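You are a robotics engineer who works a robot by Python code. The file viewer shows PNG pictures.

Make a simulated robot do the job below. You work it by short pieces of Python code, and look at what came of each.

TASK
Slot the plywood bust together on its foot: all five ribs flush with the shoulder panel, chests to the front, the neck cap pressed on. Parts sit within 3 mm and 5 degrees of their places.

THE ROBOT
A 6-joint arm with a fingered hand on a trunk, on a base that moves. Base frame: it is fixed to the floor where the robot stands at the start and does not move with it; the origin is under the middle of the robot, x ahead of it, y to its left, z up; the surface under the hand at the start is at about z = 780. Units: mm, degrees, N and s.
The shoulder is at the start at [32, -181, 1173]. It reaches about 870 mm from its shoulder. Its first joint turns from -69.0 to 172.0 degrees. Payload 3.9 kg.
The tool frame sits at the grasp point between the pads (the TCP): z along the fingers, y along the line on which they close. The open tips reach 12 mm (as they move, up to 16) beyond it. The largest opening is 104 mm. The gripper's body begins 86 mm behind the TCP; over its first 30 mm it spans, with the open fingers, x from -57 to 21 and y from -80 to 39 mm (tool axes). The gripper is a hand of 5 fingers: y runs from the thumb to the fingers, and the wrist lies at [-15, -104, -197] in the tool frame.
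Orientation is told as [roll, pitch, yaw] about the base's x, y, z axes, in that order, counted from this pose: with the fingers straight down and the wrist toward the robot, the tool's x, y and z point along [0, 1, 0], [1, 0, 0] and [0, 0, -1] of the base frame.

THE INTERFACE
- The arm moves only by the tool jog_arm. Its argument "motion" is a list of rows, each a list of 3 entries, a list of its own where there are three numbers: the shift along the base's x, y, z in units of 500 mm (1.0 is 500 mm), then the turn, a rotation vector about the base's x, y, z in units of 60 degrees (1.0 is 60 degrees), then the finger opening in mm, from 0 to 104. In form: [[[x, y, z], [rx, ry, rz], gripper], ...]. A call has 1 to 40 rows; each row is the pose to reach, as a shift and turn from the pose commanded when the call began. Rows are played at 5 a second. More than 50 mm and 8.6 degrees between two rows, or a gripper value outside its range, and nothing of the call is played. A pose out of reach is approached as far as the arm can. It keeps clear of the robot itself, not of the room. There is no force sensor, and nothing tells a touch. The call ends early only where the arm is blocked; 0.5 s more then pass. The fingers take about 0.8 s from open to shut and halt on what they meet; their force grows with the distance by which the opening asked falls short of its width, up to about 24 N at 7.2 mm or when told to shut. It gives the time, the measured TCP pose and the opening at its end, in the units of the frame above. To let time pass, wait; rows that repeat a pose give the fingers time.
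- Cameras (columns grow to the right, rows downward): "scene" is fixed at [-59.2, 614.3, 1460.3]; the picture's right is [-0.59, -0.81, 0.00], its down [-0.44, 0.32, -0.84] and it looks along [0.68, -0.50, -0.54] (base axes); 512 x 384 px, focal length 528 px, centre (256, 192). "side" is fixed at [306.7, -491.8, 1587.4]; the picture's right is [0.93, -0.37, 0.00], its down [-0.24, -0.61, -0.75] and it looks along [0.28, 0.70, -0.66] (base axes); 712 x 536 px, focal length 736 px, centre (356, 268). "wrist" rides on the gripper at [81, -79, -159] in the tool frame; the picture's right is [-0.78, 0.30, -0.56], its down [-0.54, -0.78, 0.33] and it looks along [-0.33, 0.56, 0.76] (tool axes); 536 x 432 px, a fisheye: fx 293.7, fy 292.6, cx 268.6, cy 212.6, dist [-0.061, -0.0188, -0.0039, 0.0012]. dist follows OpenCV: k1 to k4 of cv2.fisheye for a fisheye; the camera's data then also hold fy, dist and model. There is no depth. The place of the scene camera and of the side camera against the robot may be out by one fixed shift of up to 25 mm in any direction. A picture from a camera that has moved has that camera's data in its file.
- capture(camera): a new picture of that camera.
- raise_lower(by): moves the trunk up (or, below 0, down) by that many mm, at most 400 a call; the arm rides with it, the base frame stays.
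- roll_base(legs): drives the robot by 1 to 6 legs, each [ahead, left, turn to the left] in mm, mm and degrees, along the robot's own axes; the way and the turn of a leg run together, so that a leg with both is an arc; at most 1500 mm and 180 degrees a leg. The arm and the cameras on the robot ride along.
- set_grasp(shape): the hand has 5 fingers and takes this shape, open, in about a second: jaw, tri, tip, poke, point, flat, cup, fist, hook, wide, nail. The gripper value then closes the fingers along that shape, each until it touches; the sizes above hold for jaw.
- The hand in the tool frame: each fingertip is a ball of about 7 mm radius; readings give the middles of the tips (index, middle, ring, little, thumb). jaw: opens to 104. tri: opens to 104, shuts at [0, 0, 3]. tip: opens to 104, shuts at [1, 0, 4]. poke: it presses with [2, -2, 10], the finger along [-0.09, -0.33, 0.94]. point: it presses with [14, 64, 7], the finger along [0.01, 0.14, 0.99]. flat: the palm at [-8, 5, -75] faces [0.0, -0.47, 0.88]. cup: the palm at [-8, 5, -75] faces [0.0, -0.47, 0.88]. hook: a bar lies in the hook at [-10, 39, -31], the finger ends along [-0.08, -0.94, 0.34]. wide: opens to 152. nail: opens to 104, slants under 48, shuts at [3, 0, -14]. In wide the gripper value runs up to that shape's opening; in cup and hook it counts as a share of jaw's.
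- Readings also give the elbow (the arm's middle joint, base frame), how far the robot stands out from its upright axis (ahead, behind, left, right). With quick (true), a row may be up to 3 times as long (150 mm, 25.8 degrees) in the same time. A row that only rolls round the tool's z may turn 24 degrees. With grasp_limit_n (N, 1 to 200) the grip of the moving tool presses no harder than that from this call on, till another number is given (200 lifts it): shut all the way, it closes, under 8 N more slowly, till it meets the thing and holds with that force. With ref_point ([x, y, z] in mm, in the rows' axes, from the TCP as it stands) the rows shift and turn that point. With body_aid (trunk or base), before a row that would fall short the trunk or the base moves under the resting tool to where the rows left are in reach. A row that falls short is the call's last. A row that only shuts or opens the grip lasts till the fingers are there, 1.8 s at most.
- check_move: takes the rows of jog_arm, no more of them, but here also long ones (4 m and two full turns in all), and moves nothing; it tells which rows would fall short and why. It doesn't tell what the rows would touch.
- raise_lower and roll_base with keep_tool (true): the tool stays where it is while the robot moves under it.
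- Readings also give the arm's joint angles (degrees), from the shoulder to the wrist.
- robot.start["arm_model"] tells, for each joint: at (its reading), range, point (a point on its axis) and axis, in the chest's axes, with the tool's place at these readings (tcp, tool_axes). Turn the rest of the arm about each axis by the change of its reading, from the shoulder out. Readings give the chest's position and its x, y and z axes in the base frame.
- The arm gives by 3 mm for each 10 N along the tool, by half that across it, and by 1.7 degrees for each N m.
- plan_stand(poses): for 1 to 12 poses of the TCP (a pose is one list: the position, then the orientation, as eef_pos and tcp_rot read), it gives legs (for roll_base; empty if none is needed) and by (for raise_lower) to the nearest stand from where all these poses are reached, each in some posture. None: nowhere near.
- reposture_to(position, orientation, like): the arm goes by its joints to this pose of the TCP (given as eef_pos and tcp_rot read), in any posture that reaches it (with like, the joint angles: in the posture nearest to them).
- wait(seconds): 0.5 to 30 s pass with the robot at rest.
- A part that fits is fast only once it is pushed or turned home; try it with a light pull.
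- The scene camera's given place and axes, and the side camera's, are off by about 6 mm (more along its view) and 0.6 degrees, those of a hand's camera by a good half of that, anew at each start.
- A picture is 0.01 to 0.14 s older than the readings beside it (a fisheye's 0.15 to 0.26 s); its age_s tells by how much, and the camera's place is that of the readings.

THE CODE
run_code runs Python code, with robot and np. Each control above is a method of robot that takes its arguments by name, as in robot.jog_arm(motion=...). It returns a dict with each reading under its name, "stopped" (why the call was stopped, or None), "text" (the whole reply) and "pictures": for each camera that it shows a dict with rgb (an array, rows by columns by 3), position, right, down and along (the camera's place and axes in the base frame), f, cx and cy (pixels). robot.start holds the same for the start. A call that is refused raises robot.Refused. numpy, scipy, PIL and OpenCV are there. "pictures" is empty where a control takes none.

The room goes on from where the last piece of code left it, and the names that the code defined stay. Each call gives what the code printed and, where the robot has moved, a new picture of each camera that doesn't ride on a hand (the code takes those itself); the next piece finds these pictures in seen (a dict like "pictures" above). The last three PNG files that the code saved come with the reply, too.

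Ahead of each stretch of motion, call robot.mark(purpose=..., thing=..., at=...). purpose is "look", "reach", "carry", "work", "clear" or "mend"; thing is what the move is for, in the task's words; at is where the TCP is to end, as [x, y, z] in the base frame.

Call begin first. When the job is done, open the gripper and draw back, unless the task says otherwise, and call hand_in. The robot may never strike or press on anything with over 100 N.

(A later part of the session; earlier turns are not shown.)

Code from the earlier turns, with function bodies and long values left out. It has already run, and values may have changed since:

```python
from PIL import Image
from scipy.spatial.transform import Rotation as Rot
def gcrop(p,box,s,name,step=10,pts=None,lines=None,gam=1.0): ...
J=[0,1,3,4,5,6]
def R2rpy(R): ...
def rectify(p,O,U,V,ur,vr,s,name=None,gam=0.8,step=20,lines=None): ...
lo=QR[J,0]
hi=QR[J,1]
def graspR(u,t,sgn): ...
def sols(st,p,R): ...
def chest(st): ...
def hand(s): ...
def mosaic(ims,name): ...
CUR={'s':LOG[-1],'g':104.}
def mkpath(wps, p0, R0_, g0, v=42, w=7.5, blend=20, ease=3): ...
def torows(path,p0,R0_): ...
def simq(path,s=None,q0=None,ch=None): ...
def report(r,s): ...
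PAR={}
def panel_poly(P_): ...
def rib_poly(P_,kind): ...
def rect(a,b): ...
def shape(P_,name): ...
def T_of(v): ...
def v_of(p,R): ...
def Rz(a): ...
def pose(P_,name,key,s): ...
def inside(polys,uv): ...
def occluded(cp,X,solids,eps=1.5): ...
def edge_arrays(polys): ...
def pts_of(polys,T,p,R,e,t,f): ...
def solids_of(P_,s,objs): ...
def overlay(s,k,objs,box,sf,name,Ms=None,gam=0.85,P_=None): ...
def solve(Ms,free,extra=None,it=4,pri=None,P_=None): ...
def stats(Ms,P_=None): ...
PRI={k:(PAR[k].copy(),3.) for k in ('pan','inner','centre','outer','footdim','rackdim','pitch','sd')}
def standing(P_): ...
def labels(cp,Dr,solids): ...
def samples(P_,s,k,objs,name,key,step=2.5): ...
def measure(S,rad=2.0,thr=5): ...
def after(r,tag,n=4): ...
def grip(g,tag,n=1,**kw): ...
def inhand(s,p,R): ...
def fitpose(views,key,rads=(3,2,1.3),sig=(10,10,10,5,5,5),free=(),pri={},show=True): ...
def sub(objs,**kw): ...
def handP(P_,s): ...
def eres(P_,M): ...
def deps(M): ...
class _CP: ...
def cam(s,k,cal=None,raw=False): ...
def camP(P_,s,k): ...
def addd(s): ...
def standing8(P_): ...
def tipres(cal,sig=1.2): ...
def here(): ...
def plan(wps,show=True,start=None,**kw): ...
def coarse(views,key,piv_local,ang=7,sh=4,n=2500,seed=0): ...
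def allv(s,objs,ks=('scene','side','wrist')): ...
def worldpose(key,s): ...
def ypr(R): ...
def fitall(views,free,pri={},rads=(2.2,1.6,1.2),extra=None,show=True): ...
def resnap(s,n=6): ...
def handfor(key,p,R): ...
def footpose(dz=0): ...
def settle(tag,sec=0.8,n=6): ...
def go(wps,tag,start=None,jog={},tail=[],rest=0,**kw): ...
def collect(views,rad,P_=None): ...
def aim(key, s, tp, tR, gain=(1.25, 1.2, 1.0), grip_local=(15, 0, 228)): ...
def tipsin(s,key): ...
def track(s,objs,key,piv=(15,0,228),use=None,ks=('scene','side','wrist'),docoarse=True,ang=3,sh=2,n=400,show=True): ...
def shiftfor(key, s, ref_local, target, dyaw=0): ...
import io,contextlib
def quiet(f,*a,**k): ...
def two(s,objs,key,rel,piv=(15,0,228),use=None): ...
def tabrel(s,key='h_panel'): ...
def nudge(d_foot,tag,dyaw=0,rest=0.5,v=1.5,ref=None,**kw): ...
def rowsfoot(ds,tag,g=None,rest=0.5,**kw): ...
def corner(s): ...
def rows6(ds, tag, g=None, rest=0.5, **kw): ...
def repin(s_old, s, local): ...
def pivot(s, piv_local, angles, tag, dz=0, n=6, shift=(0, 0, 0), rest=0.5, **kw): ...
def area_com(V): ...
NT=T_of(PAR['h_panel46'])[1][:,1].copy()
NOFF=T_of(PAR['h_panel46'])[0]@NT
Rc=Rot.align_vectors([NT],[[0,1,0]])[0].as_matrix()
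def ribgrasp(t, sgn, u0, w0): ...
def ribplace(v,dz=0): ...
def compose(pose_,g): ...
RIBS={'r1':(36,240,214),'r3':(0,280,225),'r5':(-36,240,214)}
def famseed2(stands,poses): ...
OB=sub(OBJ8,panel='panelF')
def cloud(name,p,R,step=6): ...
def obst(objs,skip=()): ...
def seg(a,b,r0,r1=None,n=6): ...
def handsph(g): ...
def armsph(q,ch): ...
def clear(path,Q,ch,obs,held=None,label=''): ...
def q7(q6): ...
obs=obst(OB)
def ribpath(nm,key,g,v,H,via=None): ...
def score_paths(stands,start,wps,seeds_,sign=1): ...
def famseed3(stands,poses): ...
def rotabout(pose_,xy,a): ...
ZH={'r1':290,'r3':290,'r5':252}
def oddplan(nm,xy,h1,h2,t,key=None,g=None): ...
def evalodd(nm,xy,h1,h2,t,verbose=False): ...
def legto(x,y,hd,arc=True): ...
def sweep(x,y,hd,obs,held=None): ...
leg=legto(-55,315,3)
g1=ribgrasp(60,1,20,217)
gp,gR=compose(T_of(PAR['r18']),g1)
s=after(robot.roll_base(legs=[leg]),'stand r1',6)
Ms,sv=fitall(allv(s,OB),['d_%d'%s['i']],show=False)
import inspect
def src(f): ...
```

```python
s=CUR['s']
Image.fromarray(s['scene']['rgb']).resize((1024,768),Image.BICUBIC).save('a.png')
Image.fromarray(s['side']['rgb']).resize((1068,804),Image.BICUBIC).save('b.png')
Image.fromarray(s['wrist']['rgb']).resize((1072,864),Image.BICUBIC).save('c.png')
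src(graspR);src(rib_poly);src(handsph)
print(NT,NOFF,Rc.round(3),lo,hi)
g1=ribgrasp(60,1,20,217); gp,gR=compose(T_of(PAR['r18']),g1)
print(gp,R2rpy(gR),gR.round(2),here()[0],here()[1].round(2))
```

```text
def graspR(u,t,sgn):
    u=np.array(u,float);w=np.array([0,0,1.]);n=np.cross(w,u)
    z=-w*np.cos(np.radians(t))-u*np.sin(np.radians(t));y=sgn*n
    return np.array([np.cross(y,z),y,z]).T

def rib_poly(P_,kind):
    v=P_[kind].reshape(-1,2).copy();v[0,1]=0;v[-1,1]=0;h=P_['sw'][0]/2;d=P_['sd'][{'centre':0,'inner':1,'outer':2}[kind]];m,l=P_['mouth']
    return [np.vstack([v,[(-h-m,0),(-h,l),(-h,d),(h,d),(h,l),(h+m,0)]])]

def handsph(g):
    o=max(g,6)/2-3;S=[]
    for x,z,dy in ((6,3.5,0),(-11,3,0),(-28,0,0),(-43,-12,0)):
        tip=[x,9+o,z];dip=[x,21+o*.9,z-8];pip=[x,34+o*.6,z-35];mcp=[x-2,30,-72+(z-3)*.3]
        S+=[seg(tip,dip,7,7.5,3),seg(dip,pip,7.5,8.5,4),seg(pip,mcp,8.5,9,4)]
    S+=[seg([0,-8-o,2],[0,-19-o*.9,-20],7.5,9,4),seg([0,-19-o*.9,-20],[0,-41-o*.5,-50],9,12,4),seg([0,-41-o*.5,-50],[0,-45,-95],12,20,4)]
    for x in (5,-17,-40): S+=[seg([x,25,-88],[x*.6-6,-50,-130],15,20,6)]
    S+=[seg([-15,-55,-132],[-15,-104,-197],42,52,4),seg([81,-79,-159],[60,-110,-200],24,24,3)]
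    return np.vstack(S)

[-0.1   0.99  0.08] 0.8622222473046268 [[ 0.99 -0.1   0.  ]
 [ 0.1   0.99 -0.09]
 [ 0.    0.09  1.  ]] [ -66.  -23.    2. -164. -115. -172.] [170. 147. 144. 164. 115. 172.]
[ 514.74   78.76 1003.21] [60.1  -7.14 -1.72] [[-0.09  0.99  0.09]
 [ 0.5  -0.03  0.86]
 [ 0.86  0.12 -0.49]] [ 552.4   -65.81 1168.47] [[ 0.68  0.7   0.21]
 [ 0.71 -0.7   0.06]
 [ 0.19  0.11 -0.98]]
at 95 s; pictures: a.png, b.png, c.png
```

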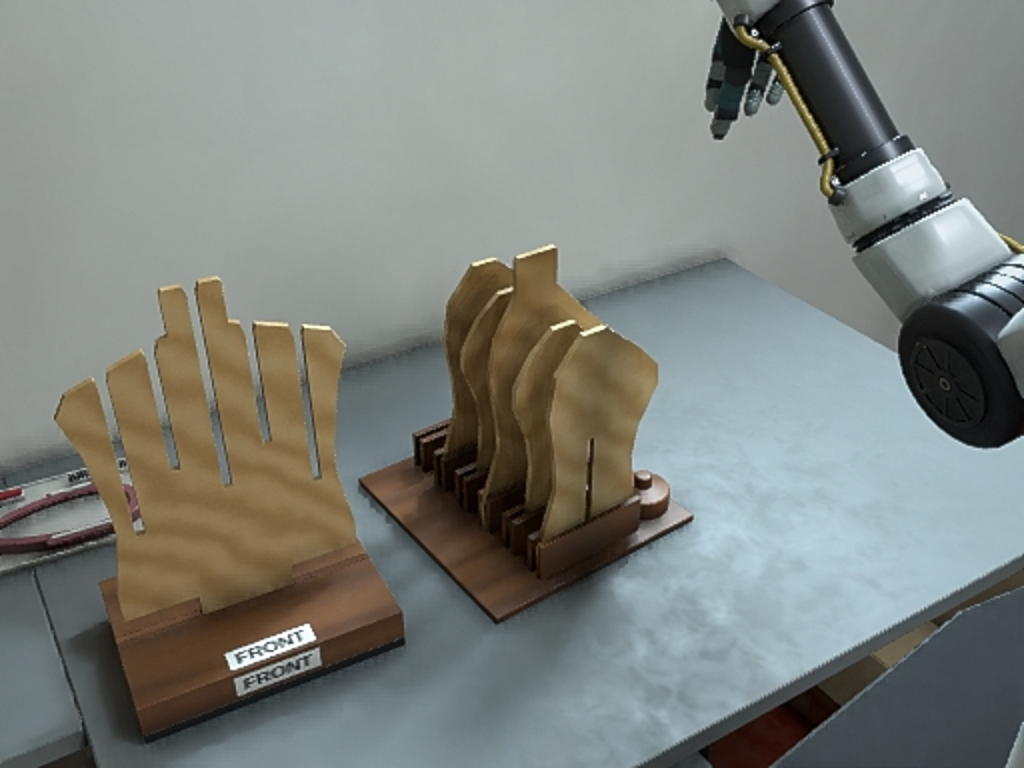

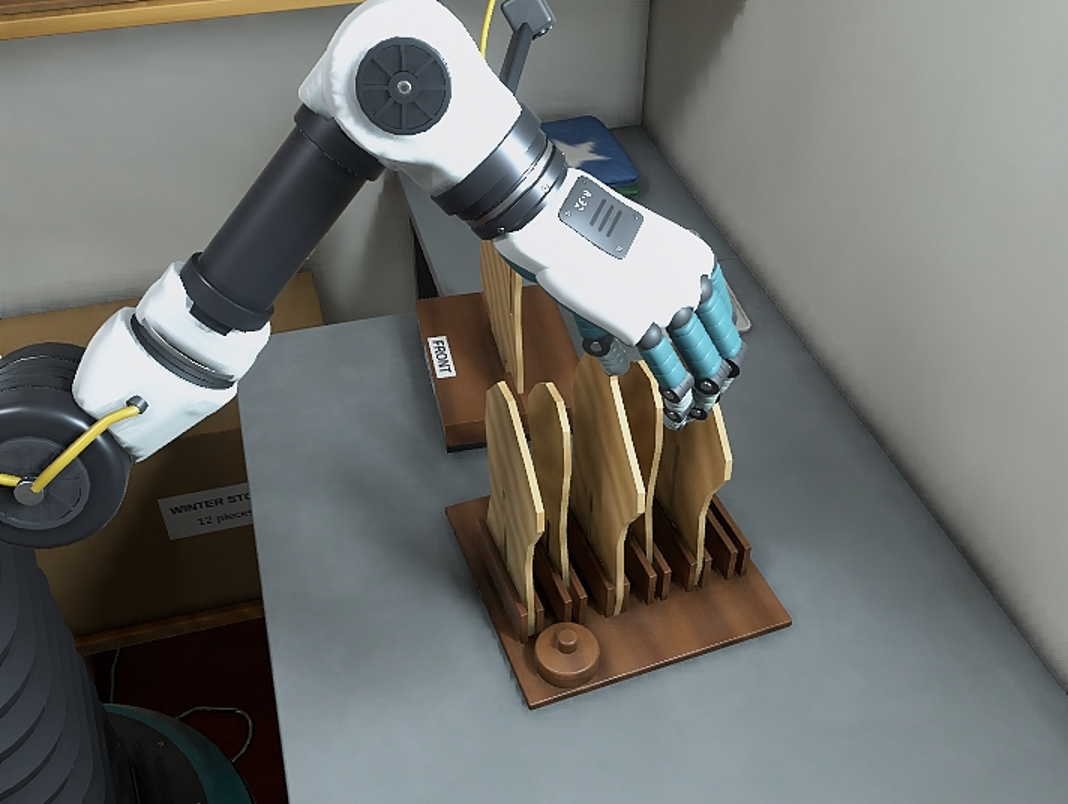

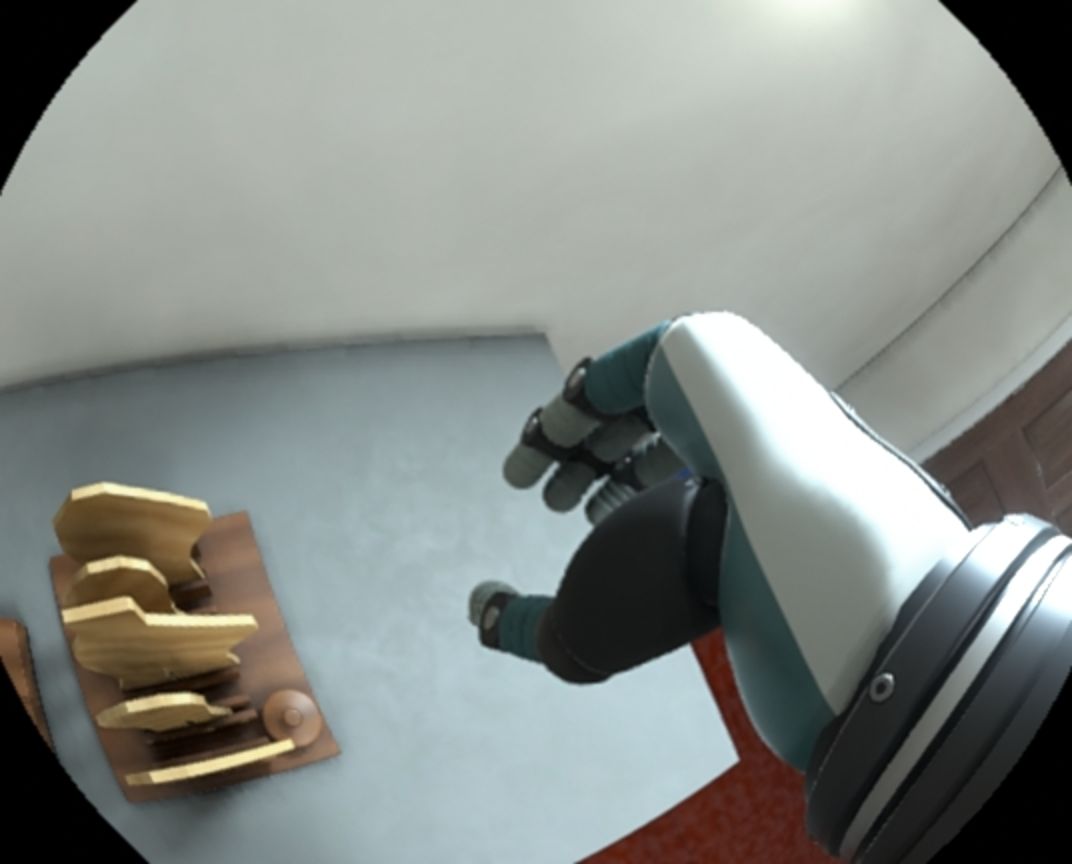

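```python
obs=obst(OB)
pre=gp-gR@np.array([0,0,1.])*45; pre[0]=gp[0]-2
print(pre)
wps=[(pre+[0,-25,25],gR,24),(pre,gR,22),(gp+[-1,0,0],gR,20)]
path,rows=plan(wps,v=42,w=7.5,blend=18,ease=3)
Q=simq(path);print(Q.round().astype(int));clear(path,Q,CUR['s']['ch'],obs)
print(robot.check_move(motion=rows)['text'][:300])
for h2 in (33,35,37,39,41): print(h2,evalodd('r1',(-48.7,313.6),2.9,h2,60))
```

```text
[ 512.74   39.85 1025.47]
rows 13 ik ok True margin [ 82.  43.  41.  67.  20. 124.] max step 13.0 end [ 16.  33.  84.  89. -54.   6.]
[[ 41  20  94  -1 -95  42   1]
 [ 38  23  97   6 -94  43   1]
 [ 34  28 100  18 -89  46   1]
 [ 29  33 102  29 -83  48   1]
 [ 24  37 103  39 -75  48   1]
 [ 21  41 102  49 -67  46   1]
 [ 18  44  99  60 -60  40   1]
 [ 17  45  96  72 -55  31   1]
 [ 17  45  90  85 -54  20   1]
 [ 19  44  83  97 -56   8   1]
 [ 18  39  83  95 -56   5   1]
 [ 17  35  84  91 -55   6   1]
 [ 16  33  84  89 -54   6   1]]
 {'hand-r1': (3.8, 11), 'hand-r2': (4.7, 12), 'hand-r3': (34.1, 12)}
every row is in reach
fingertips at the last pose, as now bent (base frame): [[535.0, 85.0, 1010.0], [537.0, 76.0, 996.0], [539.0, 64.0, 983.0], [540.0, 47.0, 976.0], [487.0, 83.0, 999.0]]
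33 (np.float64(3.4236651868738854), np.float64(15.96636539676632), 19)
35 (np.float64(3.1077916406605177), np.float64(15.876906856072615), 19)
37 (np.float64(2.742934400910021), np.float64(16.15130217644824), 19)
39 (np.float64(2.1723361580329006), np.float64(15.999216429433126), 20)
41 (np.float64(1.7206972059590175), np.float64(16.31017326852517), 20)
at 95 s; pictures: scene, side
```

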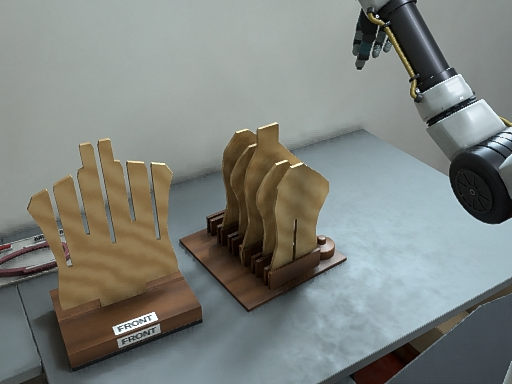

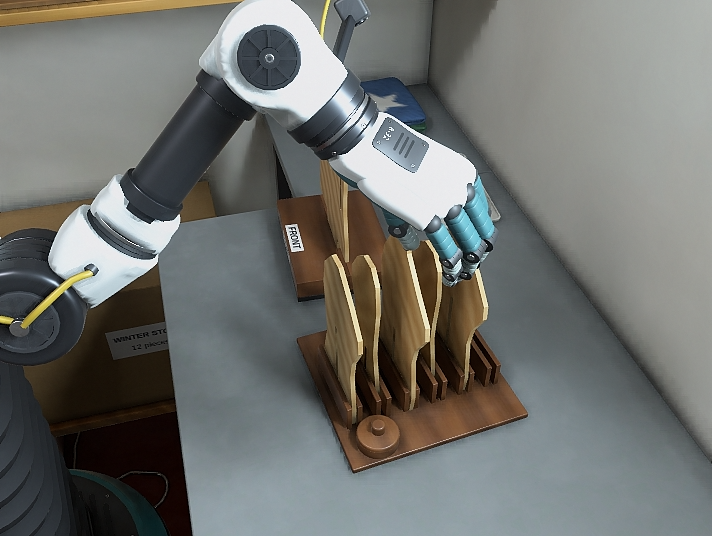

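```python
s=CUR['s']
overlay(s,'wrist',OB,(0,220,200,420),5,'a.png');
overlay(s,'scene',OB,(20,110,360,380),3,'b.png');
print(CUR['r']['text'][:1500])
```

```text
time: 94.6
eef_pos: [550.8, -64.3, 1169.0]
tcp_rot: [11.1, -6.1, -45.0]
finger_gap: 33.7
shape: jaw
fingertips: [[6.5, 24.3, 3.5], [-11.4, 23.8, 4.1], [-26.9, 25.0, 0.1], [-42.7, 26.4, -12.9], [0.2, -24.6, 3.1]]
joint angles: [42.7, 18.4, 0.0, 93.2, -5.5, -96.8, 40.5]
elbow: [210.6, 38.8, 1134.1]
trunk travel left (down, up): [-448.0, 9.0]
robot x, y, heading: [-48.7, 313.6, 2.9]
stands out: [623.0, 306.0, 284.0, 477.0]
chest position: [-79.5, 308.0, 1344.6]
chest axes: [[0.9988, 0.0488, -0.0018], [-0.0488, 0.9988, 0.0028], [0.0019, -0.0027, 1.0]]
at 95 s; pictures: a.png, b.png
```

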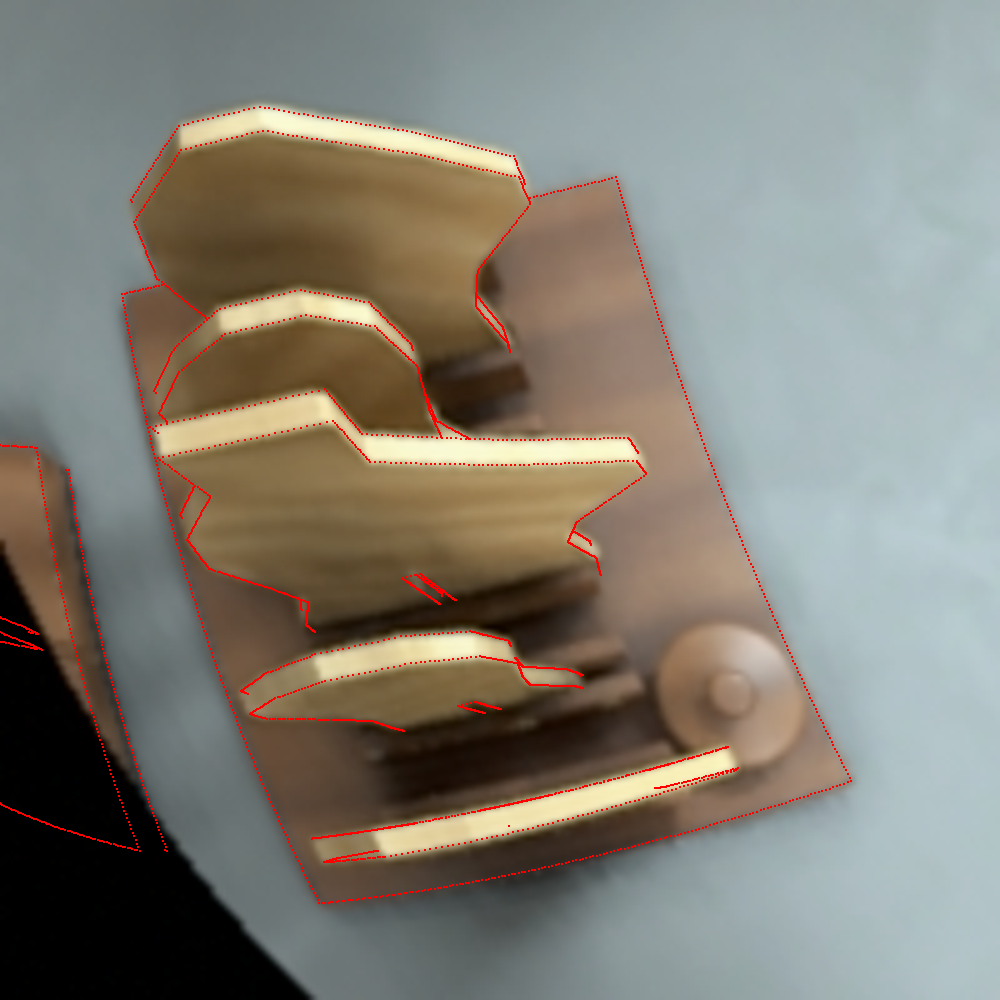

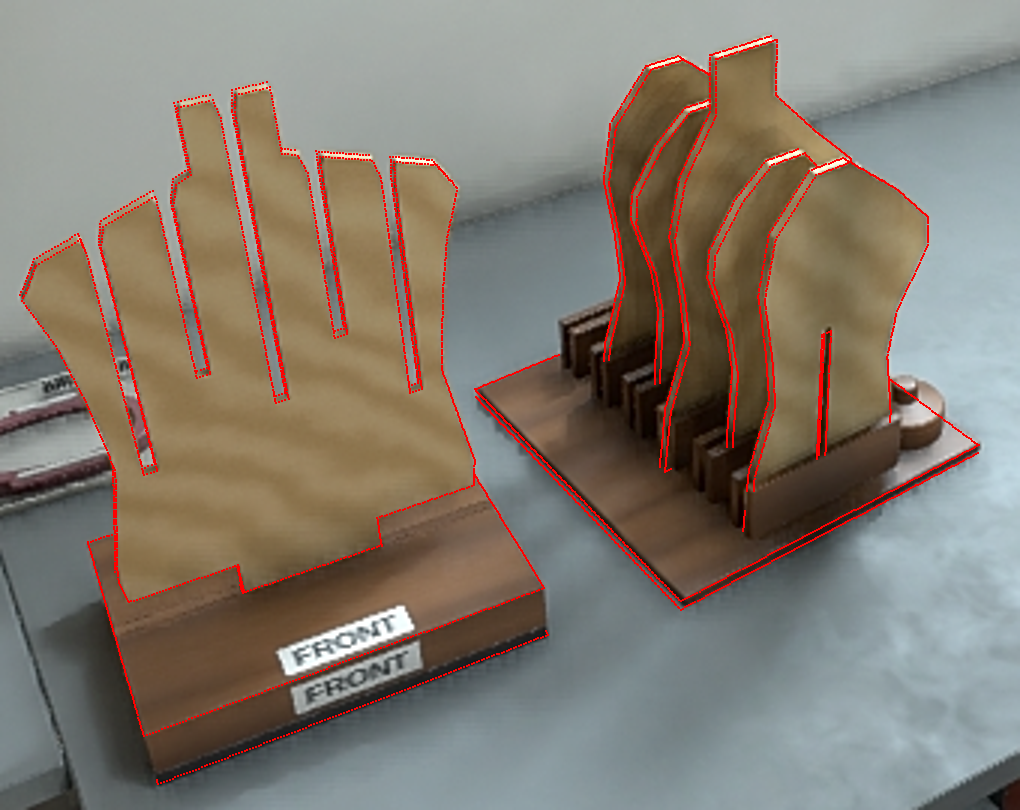

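```python
robot.mark(purpose='reach',thing='left inner rib',at=gp.round().tolist())
s=go([(pre+[0,-25,25],gR,24),(pre,gR,22),(gp+[-0.5,0,0],gR,20)],'r1 at grasp',v=42,w=7.5,blend=18,ease=3)
print(tipsin(s,'r18').round(1))
overlay(s,'wrist',OB,(0,0,536,432),2,'a.png');
```

```text
rows 13 ik ok True margin [ 83.  43.  41.  67.  20. 124.] max step 13.0 end [ 17.  33.  84.  89. -54.   6.]
r1 at grasp 55 t 98.0 stopped None | hand [ 512.85   81.55 1004.28] [60.15 -7.19 -1.65] | read [ 512.6   80.8 1003.5] [60.1 -7.3 -1.8] gap 21.3 q [ 15.5  33.2  86.3  88.  -53.6   7.1] base [-48.8, 313.6, 2.9] chest z 1345.1
[[ 12.   13.9 222.7]
 [ 19.6  15.9 208.2]
 [ 31.6  18.9 194.7]
 [ 49.1  20.7 189.8]
 [ 14.2 -19.8 213.2]]
at 98 s; pictures: scene, side, a.png
```

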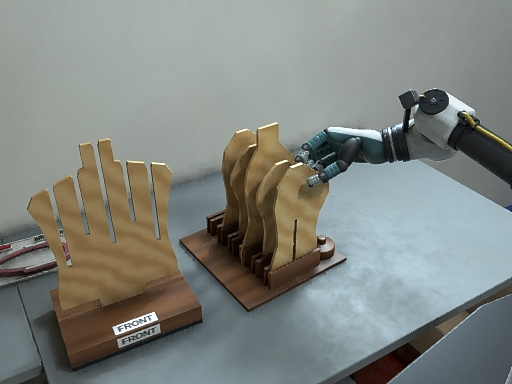

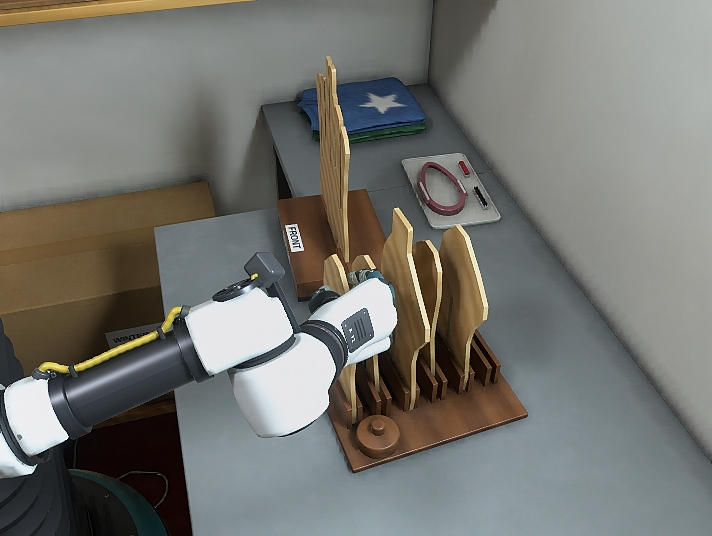

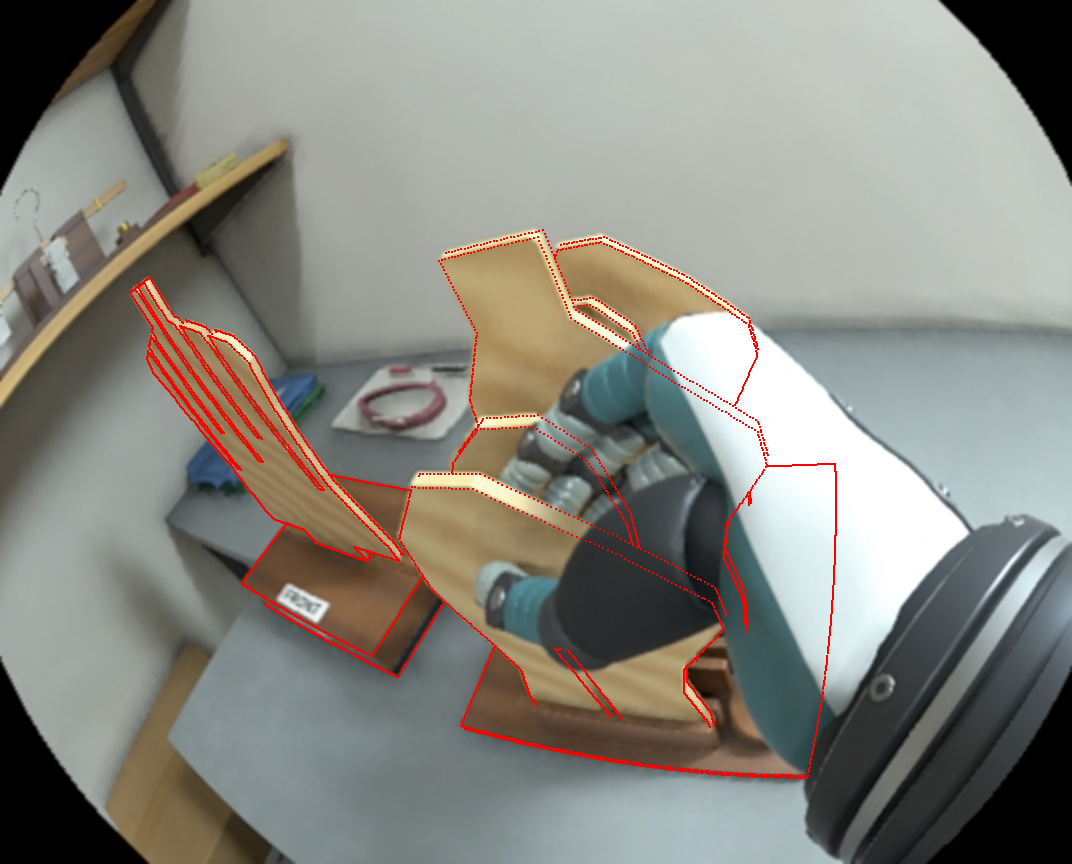

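```python
hp,hR=here();d=(gp+[0,-1.5,-0.5]-hp);print(d)
r=robot.jog_arm(motion=[[(d/500).tolist(),[0,0,0],15],[(d/500).tolist(),[0,0,0],12],[(d/500).tolist(),[0,0,0],0]],grasp_limit_n=10);CUR['g']=0
s=settle('r1 gripped',0.5)
print(s['tips'].tolist());print(tipsin(s,'r18').round(1))
PAR['h_r1']=v_of(*inhand(s,*T_of(PAR['r18'])))
O1=sub(OB,r1='h_r1')
track(s,O1,'h_r1',piv=(20,0,217));print(PAR['h_r1'],worldpose('h_r1',s)[0],ypr(worldpose('h_r1',s)[1]))
overlay(s,'wrist',O1,(150,150,450,432),3.5,'a.png');
```

```text
[ 1.4  -4.07 -0.82]
r1 gripped 56 t 100.2 stopped None | hand [ 513.96   75.11 1003.83] [60.14 -7.23 -1.72] | read [ 513.5   75.2 1003.6] [60.1 -7.2 -1.8] gap 9.3 q [ 15.8  33.7  85.4  88.9 -53.8   6.3] base [-48.8, 313.6, 2.9] chest z 1345.1
[[6.2, 10.7, 3.1], [-11.0, 10.2, 2.4], [-27.8, 8.2, 1.1], [-43.0, 9.2, -12.1], [1.4, -6.7, 1.5]]
[[ 17.9   9.  222.3]
 [ 27.2  10.1 207.8]
 [ 36.6   9.7 193.7]
 [ 55.7  11.  187.3]
 [ 21.3  -7.9 216.8]]
coarse [ 1.79 -1.01 -0.45  0.64  0.95 -1.05] 223.0
56 scene r1 n98 0.17; 56 side r1 n64 0.21; 56 wrist r1 n148 0.18
[-174.79  -25.38  126.47   -2.05  119.75    8.46] [515.61  98.52 786.39] [  0.14  -0.05 -89.69]
at 100 s; pictures: scene, side, a.png
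```

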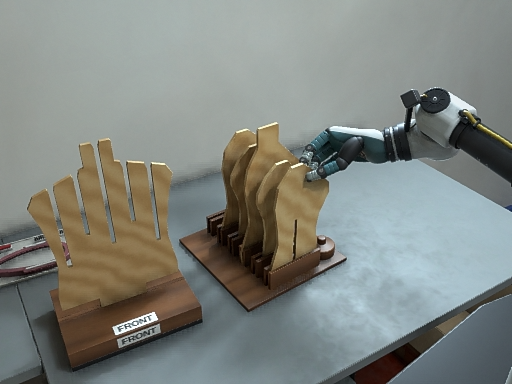

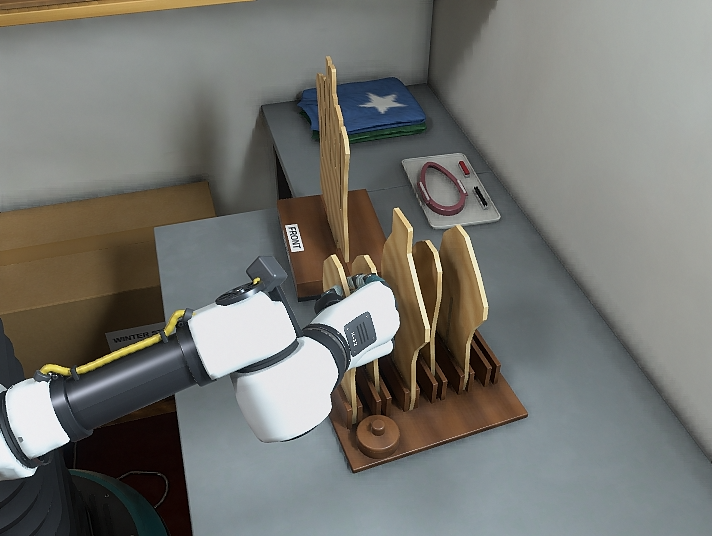

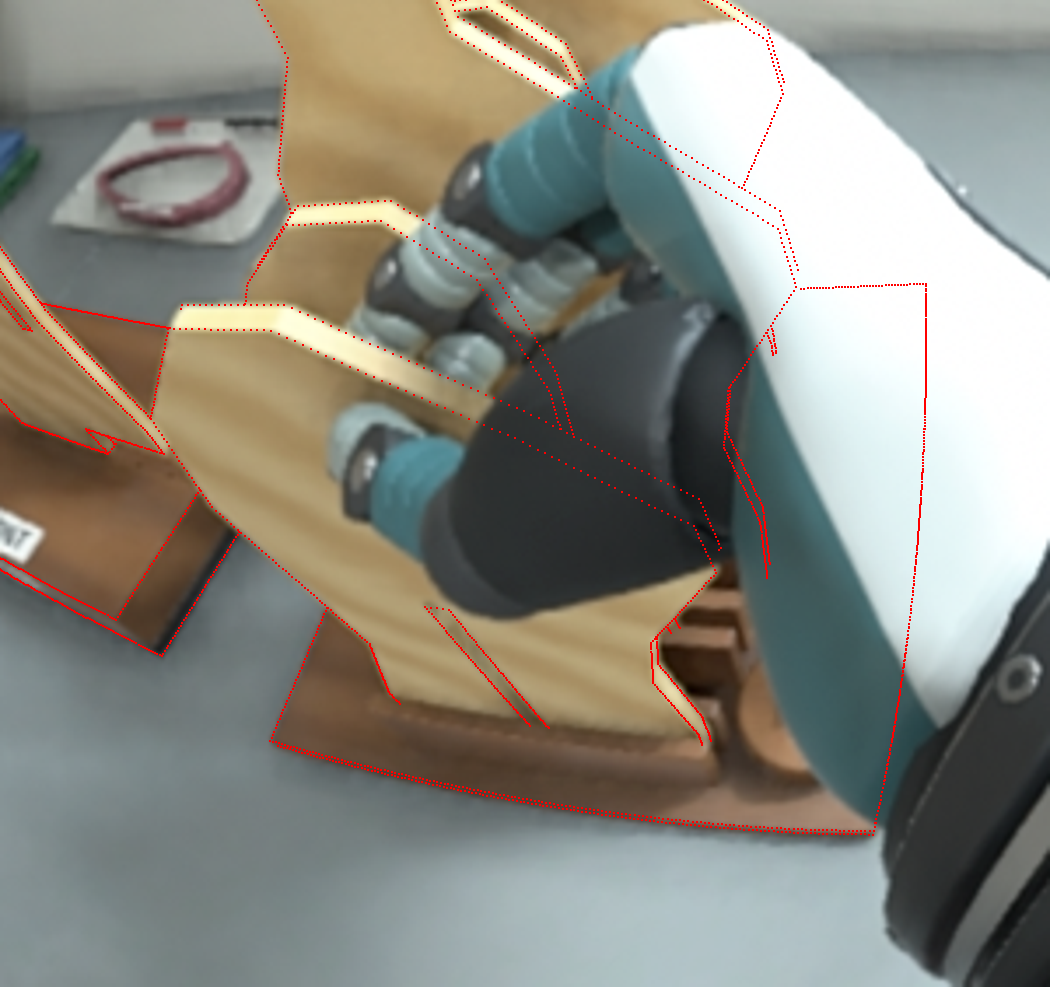

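```python
def inv(p,R): return -R.T@p,R.T
def heldcloud(nm,key):
    return cloud(nm,*T_of(PAR[key]))
gA=inv(*T_of(PAR['h_r1']))
PAR['tmp']=v_of(*worldpose('h_r1',s))
b=s['base'];print(b)
obs1=obst(O1)
for h2 in (30,33,37):
    st,wps,ins=oddplan('r1',tuple(b[:2]),b[2],h2,60,key='tmp',g=gA)
    pa=mkpath(wps,*here(),0,v=42,w=7.5,blend=25,ease=3);Q=simq(pa)
    c2=chest(tuple(b[:2])+(h2,170));pb=mkpath(ins[1:],*ins[0][:2],0,v=45,ease=1);Q2=simq(pb,q0=q7(Q[-1]),ch=c2)
    print(h2,len(pa));print(np.vstack([Q[::2],Q[-1:],Q2]).round().astype(int).T)
    clear(pa[3:],Q[3:],s['ch'],obs1,heldcloud('r1','h_r1'));clear(pb,Q2,c2,obs1)
```

```text
[-48.8, 313.6, 2.9]
30 22
[[  17   16   15   15   23   34   40   43   48   56   65   67   61   57   53   50   48   46   46]
 [  34   40   48   43   28    9   -7  -17  -20  -21  -20  -20  -20  -20  -20  -19  -19  -18  -17]
 [  86   96  107  118  123  122  114  104   90   72   53   49   52   52   52   49   46   41   33]
 [  89   85   77   48   23   -3  -30  -53  -71  -82  -85  -85  -85  -85  -85  -85  -84  -83  -82]
 [ -55  -53  -49  -53  -71  -85  -84  -80  -82  -92 -103 -105 -103 -102 -100  -99  -97  -96  -94]
 [   8   22   42   69   78   74   73   83   99  115  128  132  134  137  142  147  153  159  167]
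 [   1    1    1    1    1    1    1    1    1    1    1    1    1    1    1    1    1    1    1]]
 {'part-r2': (1.2, 4), 'part-r3': (4.7, 6), 'part-r4': (58.1, 5)}
 {'hand-panel': (7.0, 6)}
33 22
[[  17   16   15   15   22   33   39   43   48   55   64   66   60   56   52   48   46   44   44]
 [  34   40   48   44   30   12   -4  -14  -18  -18  -17  -17  -17  -17  -17  -17  -16  -16  -15]
 [  86   97  108  118  123  123  116  105   91   75   57   52   56   56   55   53   50   45   38]
 [  89   85   76   47   23   -2  -29  -52  -70  -81  -85  -85  -85  -85  -84  -84  -83  -82  -81]
 [ -55  -53  -48  -52  -70  -85  -85  -82  -84  -93 -103 -106 -104 -103 -101 -100  -98  -97  -95]
 [   8   22   44   71   80   77   75   83   98  113  127  129  132  136  140  145  151  157  164]
 [   1    1    1    1    1    1    1    1    1    1    1    1    1    1    1    1    1    1    1]]
 {'part-r2': (0.9, 3), 'part-r3': (6.3, 7), 'part-r4': (59.6, 5)}
 {'hand-panel': (7.0, 6)}
37 23
[[  17   16   15   13   18   29   37   41   45   51   59   64   64   58   54   50   47   44   42   41]
 [  34   40   48   47   37   21    4   -7  -13  -14  -14  -13  -13  -13  -13  -13  -13  -12  -12  -12]
 [  86   96  107  118  124  125  120  111   99   85   68   57   57   60   61   60   58   55   50   44]
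 [  89   85   78   50   28    6  -20  -43  -62  -76  -83  -85  -85  -84  -84  -83  -82  -81  -80  -79]
 [ -55  -53  -48  -49  -65  -83  -88  -85  -85  -91 -101 -107 -107 -105 -104 -103 -101 -100  -98  -97]
 [   8   22   42   70   84   82   77   81   92  106  119  127  127  129  133  138  143  149  155  162]
 [   1    1    1    1    1    1    1    1    1    1    1    1    1    1    1    1    1    1    1    1]]
 {'part-r2': (0.6, 4), 'part-r3': (8.5, 7), 'part-r4': (64.2, 6)}
 {'hand-panel': (7.0, 6)}
at 100 s; pictures: none, as the robot has not moved
```

```python
def oddplan2(nm,xy,h1,h2,key,g,a=(-12,-12,120,-3),b_=(-15,-20,1085,0.35)):
    v=RIBS[nm][0];p0,R0_=T_of(PAR[key])
    hi_=ribplace(v,ZH[nm]);mid=rotabout(hi_,xy,h1-h2);yaw=(ypr(mid[1]@R0_.T)[2]+270)%360-270
    m1=p0+[0,0,55]
    W=[(m1,R0_),(m1+a[:3],Rz(a[3])@R0_),((m1+mid[0])/2*[1,1,0]+b_[:3],Rz(yaw*b_[3])@R0_),mid]
    return [compose(w,g)+(0,) for w in W],[compose(w,g)+(0,) for w in (hi_,ribplace(v,0))],mid
for a,b_ in (((-12,-12,120,-3),(-15,-20,1085,0.35)),((-20,-10,130,-5),(-25,-10,1090,0.3)),((-15,-5,150,-8),(-10,-10,1100,0.35))):
    wps,ins,mid=oddplan2('r1',tuple(b[:2]),b[2],34,'tmp',gA,a,b_)
    pa=mkpath(wps,*here(),0,v=42,w=7.5,blend=25,ease=3);Q=simq(pa)
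    pa2=mkpath(wps,*here(),0,v=15,w=2.5,blend=25,ease=1);Q2=simq(pa2)
    print(len(pa),mid[0].round());print(np.vstack([Q[::2],Q[-1:]]).round().astype(int).T)
    clear(pa2[5:],Q2[5:],s['ch'],obs1,heldcloud('r1','h_r1'))
```

```text
23 [ 581.   67. 1131.]
[[  17   17   17   15   20   31   38   42   45   51   60   66   66]
 [  34   40   48   50   41   23    3  -10  -16  -18  -17  -16  -16]
 [  86   96  106  118  124  126  121  112   99   84   65   54   54]
 [  89   86   85   60   36   13  -16  -42  -62  -77  -84  -85  -85]
 [ -55  -54  -53  -50  -65  -85  -89  -84  -83  -88  -99 -106 -106]
 [   8   21   36   65   82   80   74   77   90  105  121  129  129]
 [   1    1    1    1    1    1    1    1    1    1    1    1    1]]
 {'part-r2': (16.3, 14), 'part-r3': (21.8, 25), 'hand-r3': (58.5, 0), 'hand-r2': (61.8, 0)}
23 [ 581.   67. 1131.]
[[  17   16   15   14   23   33   39   42   46   51   60   66   66]
 [  34   40   50   52   41   20    1  -11  -17  -18  -17  -16  -16]
 [  86   97  109  120  126  127  121  112   99   84   65   54   54]
 [  89   86   83   60   37   11  -18  -43  -63  -77  -84  -85  -85]
 [ -55  -54  -50  -50  -69  -88  -90  -84  -83  -89  -99 -106 -106]
 [   8   22   39   68   83   79   72   76   90  105  120  129  129]
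 [   1    1    1    1    1    1    1    1    1    1    1    1    1]]
 {'part-r3': (29.9, 26), 'part-r2': (30.8, 13), 'hand-r3': (60.2, 0), 'hand-r2': (62.4, 0)}
23 [ 581.   67. 1131.]
[[  17   16   15   17   24   35   40   43   47   52   60   66   66]
 [  34   39   48   49   38   19    1  -11  -16  -18  -17  -16  -16]
 [  86   97  110  120  125  125  120  111   99   84   65   54   54]
 [  89   85   78   59   36   11  -18  -43  -63  -77  -84  -85  -85]
 [ -55  -53  -50  -53  -70  -88  -90  -84  -83  -89 -100 -106 -106]
 [   8   22   42   67   80   78   72   77   90  105  121  129  129]
 [   1    1    1    1    1    1    1    1    1    1    1    1    1]]
 {'part-r3': (26.8, 20), 'part-r2': (28.8, 13), 'hand-r3': (58.4, 0), 'hand-r2': (61.4, 0)}
at 100 s; pictures: none, as the robot has not moved
```

```python
wps,ins,mid=oddplan2('r1',tuple(b[:2]),b[2],34,'tmp',gA,(-20,-10,130,-5),(-25,-10,1090,0.3))
robot.mark(purpose='carry',thing='left inner rib',at=ins[1][0].round().tolist())
s=go(wps,'r1 lifted',v=40,w=7.5,blend=25,ease=4,rest=0.8)
track(s,O1,'h_r1',piv=(20,0,217),ang=5,sh=2,n=1200);p,R=worldpose('h_r1',s);print(PAR['h_r1'],p,ypr(R),mid[0],ypr(mid[1]));print(tipsin(s,'h_r1').round(1))
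overlay(s,'wrist',O1,(0,0,536,432),2,'a.png');overlay(s,'scene',O1,(100,0,400,240),3,'b.png');overlay(s,'side',O1,(200,0,560,300),3,'c.png');
```

```text
rows 25 ik ok True margin [80.  5. 17. 75.  9. 43.] max step 15.0 end [  66.  -16.   54.  -85. -106.  129.]
r1 lifted 57 t 106.4 stopped None | hand [ 565.45   80.13 1349.83] [  59.95   -7.24 -130.92] | read [ 564.4   81.7 1349.5] [  59.9   -7.3 -131.1] gap 4.3 q [  65.5  -16.    55.   -85.1 -105.9  127.1] base [-48.8, 313.6, 2.9] chest z 1343.9
coarse [-1.35 -2.03  0.18  0.71 -1.11  0.4 ] 345.0
57 side r1 n130 0.45; 57 wrist r1 n159 0.22
[-179.74  -24.14  121.66   -2.16  117.81    7.68] [ 575.52   68.41 1132.89] [  0.73  -2.26 140.49] [ 581.23   67.24 1131.49] [  0.     0.   140.76]
[[ 17.4   6.8 221.5]
 [ 26.6   8.4 207.3]
 [ 35.    8.8 193.1]
 [ 53.6   8.9 186.4]
 [ 20.7  -9.  217. ]]
at 106 s; pictures: scene, side, a.png, b.png, c.png
```

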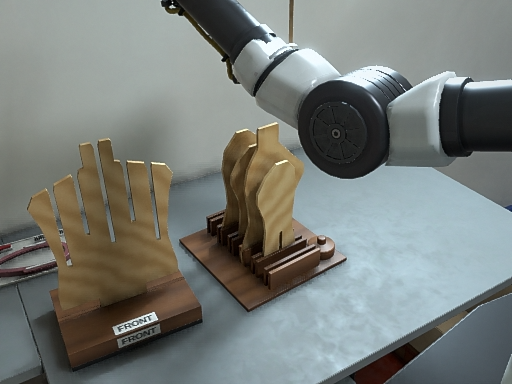

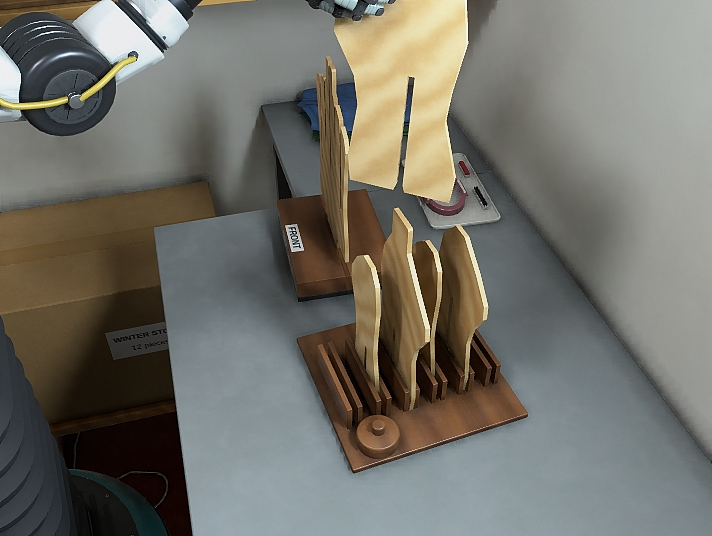

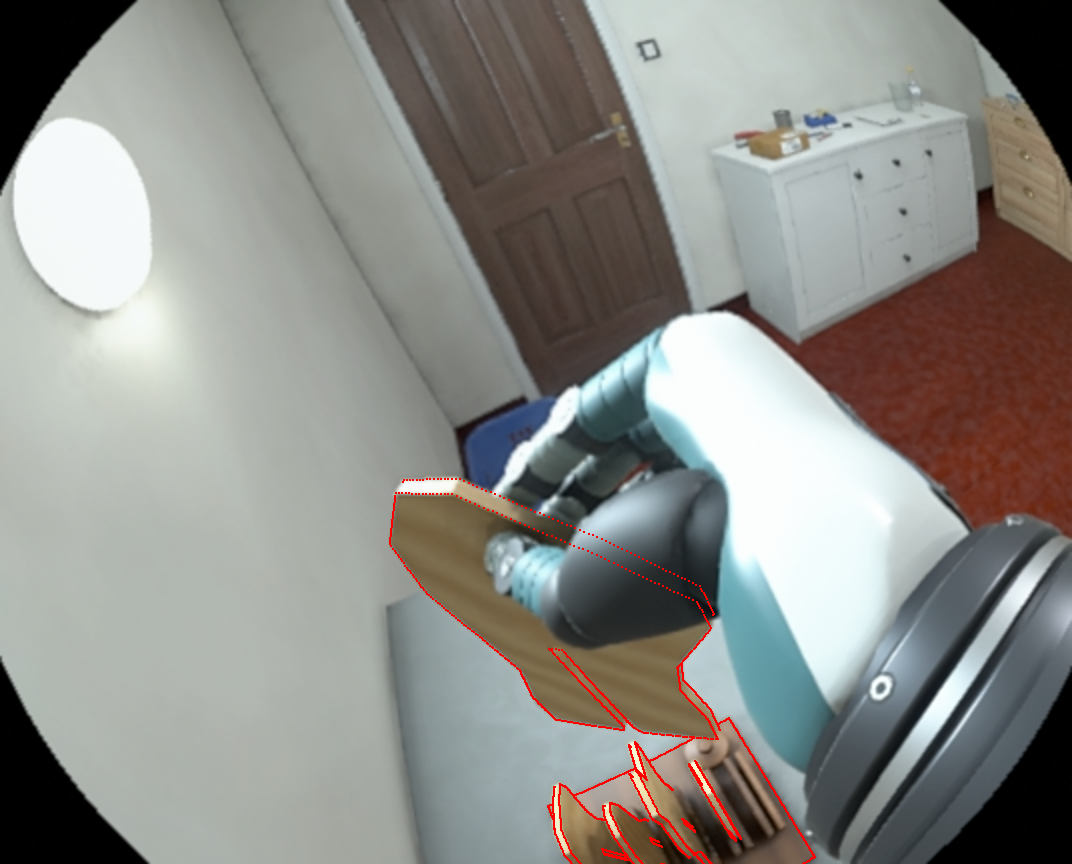

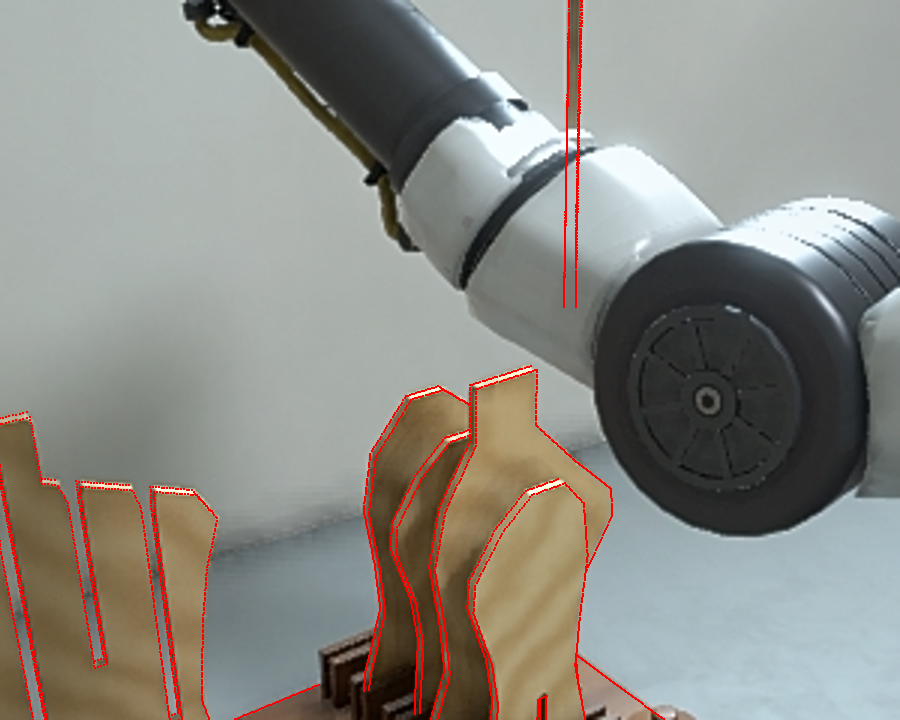

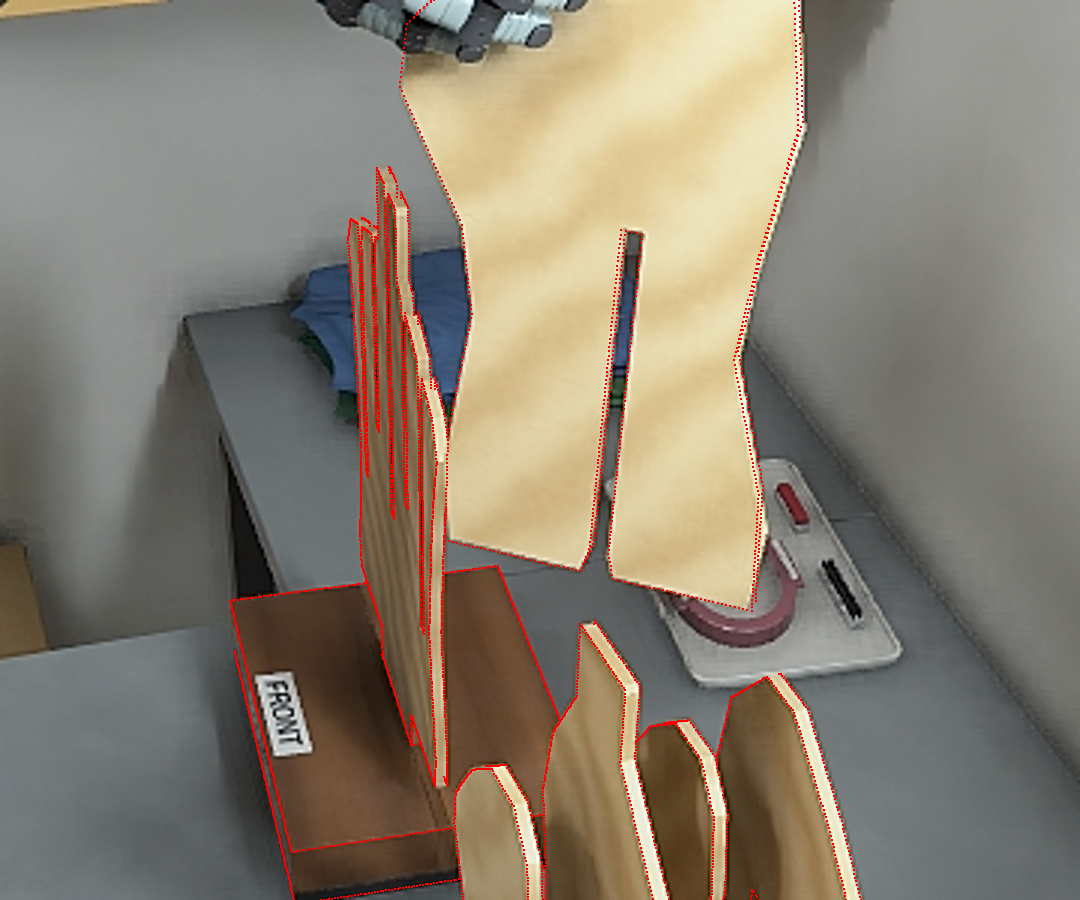

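```python
sweep(b[0],b[1],34,obs1,heldcloud('r1','h_r1'))
r=robot.roll_base(legs=[[0,0,34-s['base'][2]]]);print(r['stopped'])
s=settle('r1 over bust',0.8)
def relrib(key,s,v,show=True):
    # rib in the panel's frame: right, back, up, from its seat
    pp,pR=T_of(PAR['panelF']);fR=Rz(ypr(pR)[2]);p,R=worldpose(key,s);seat=pp+fR@[-v,0,0]
    o=fR.T@(p-seat);Rr=fR.T@R@Rz(90);e=np.degrees(Rot.from_matrix(Rr).as_rotvec())
    top=fR.T@(p+R@[0,0,130]-seat);g=fR.T@(p+R@[0,0,220]-seat)
    if show: print('bottom',o.round(1),'w130',top.round(1),'w220',g.round(1),'rot(right,back,up)',e.round(2))
    return o,e
track(s,O1,'h_r1',piv=(20,0,217),ang=3,sh=2,n=800);relrib('h_r1',s,36);print(PAR['h_r1'])
overlay(s,'wrist',O1,(150,200,450,432),3.5,'a.png');overlay(s,'scene',O1,(0,0,300,240),3,'b.png');overlay(s,'side',O1,(220,0,460,240),4,'c.png');
```

```text
[ 593.  436. 1354.] [  60.   -7. -100.] ["{'part-r3': (67.9, 0)}", "{'part-r3': (66.9, 0)}", '{}', '{}', '{}', "{'part-panel': (66.6, 0)}", "{'part-panel': (28.0, 0)}", "{'part-panel': (14.5, 0)}", "{'part-panel': (18.4, 0)}"]
None
r1 over bust 58 t 109.3 stopped None | hand [ 598.83  421.89 1348.85] [  59.83   -7.19 -100.61] | read [ 598.1  423.5 1349.2] [  60.    -7.2 -100.8] gap 4.3 q [  65.5  -16.1   55.   -85.1 -105.9  127.1] base [-48.7, 313.3, 33.1] chest z 1344.6
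coarse [-1.4  -0.93  1.08  1.4  -0.68 -0.6 ] 333.0
58 scene r1 n77 0.20; 58 side r1 n63 0.33; 58 wrist r1 n166 0.21
bottom [  9.9  -5.9 290.9] w130 [  9.2   0.3 420.8] w220 [  8.8   4.6 510.7] rot(right,back,up) [-2.73 -0.36 -2.09]
[-180.67  -25.32  119.17   -3.12  117.29    7.43]
at 109 s; pictures: scene, side, a.png, b.png, c.png
```

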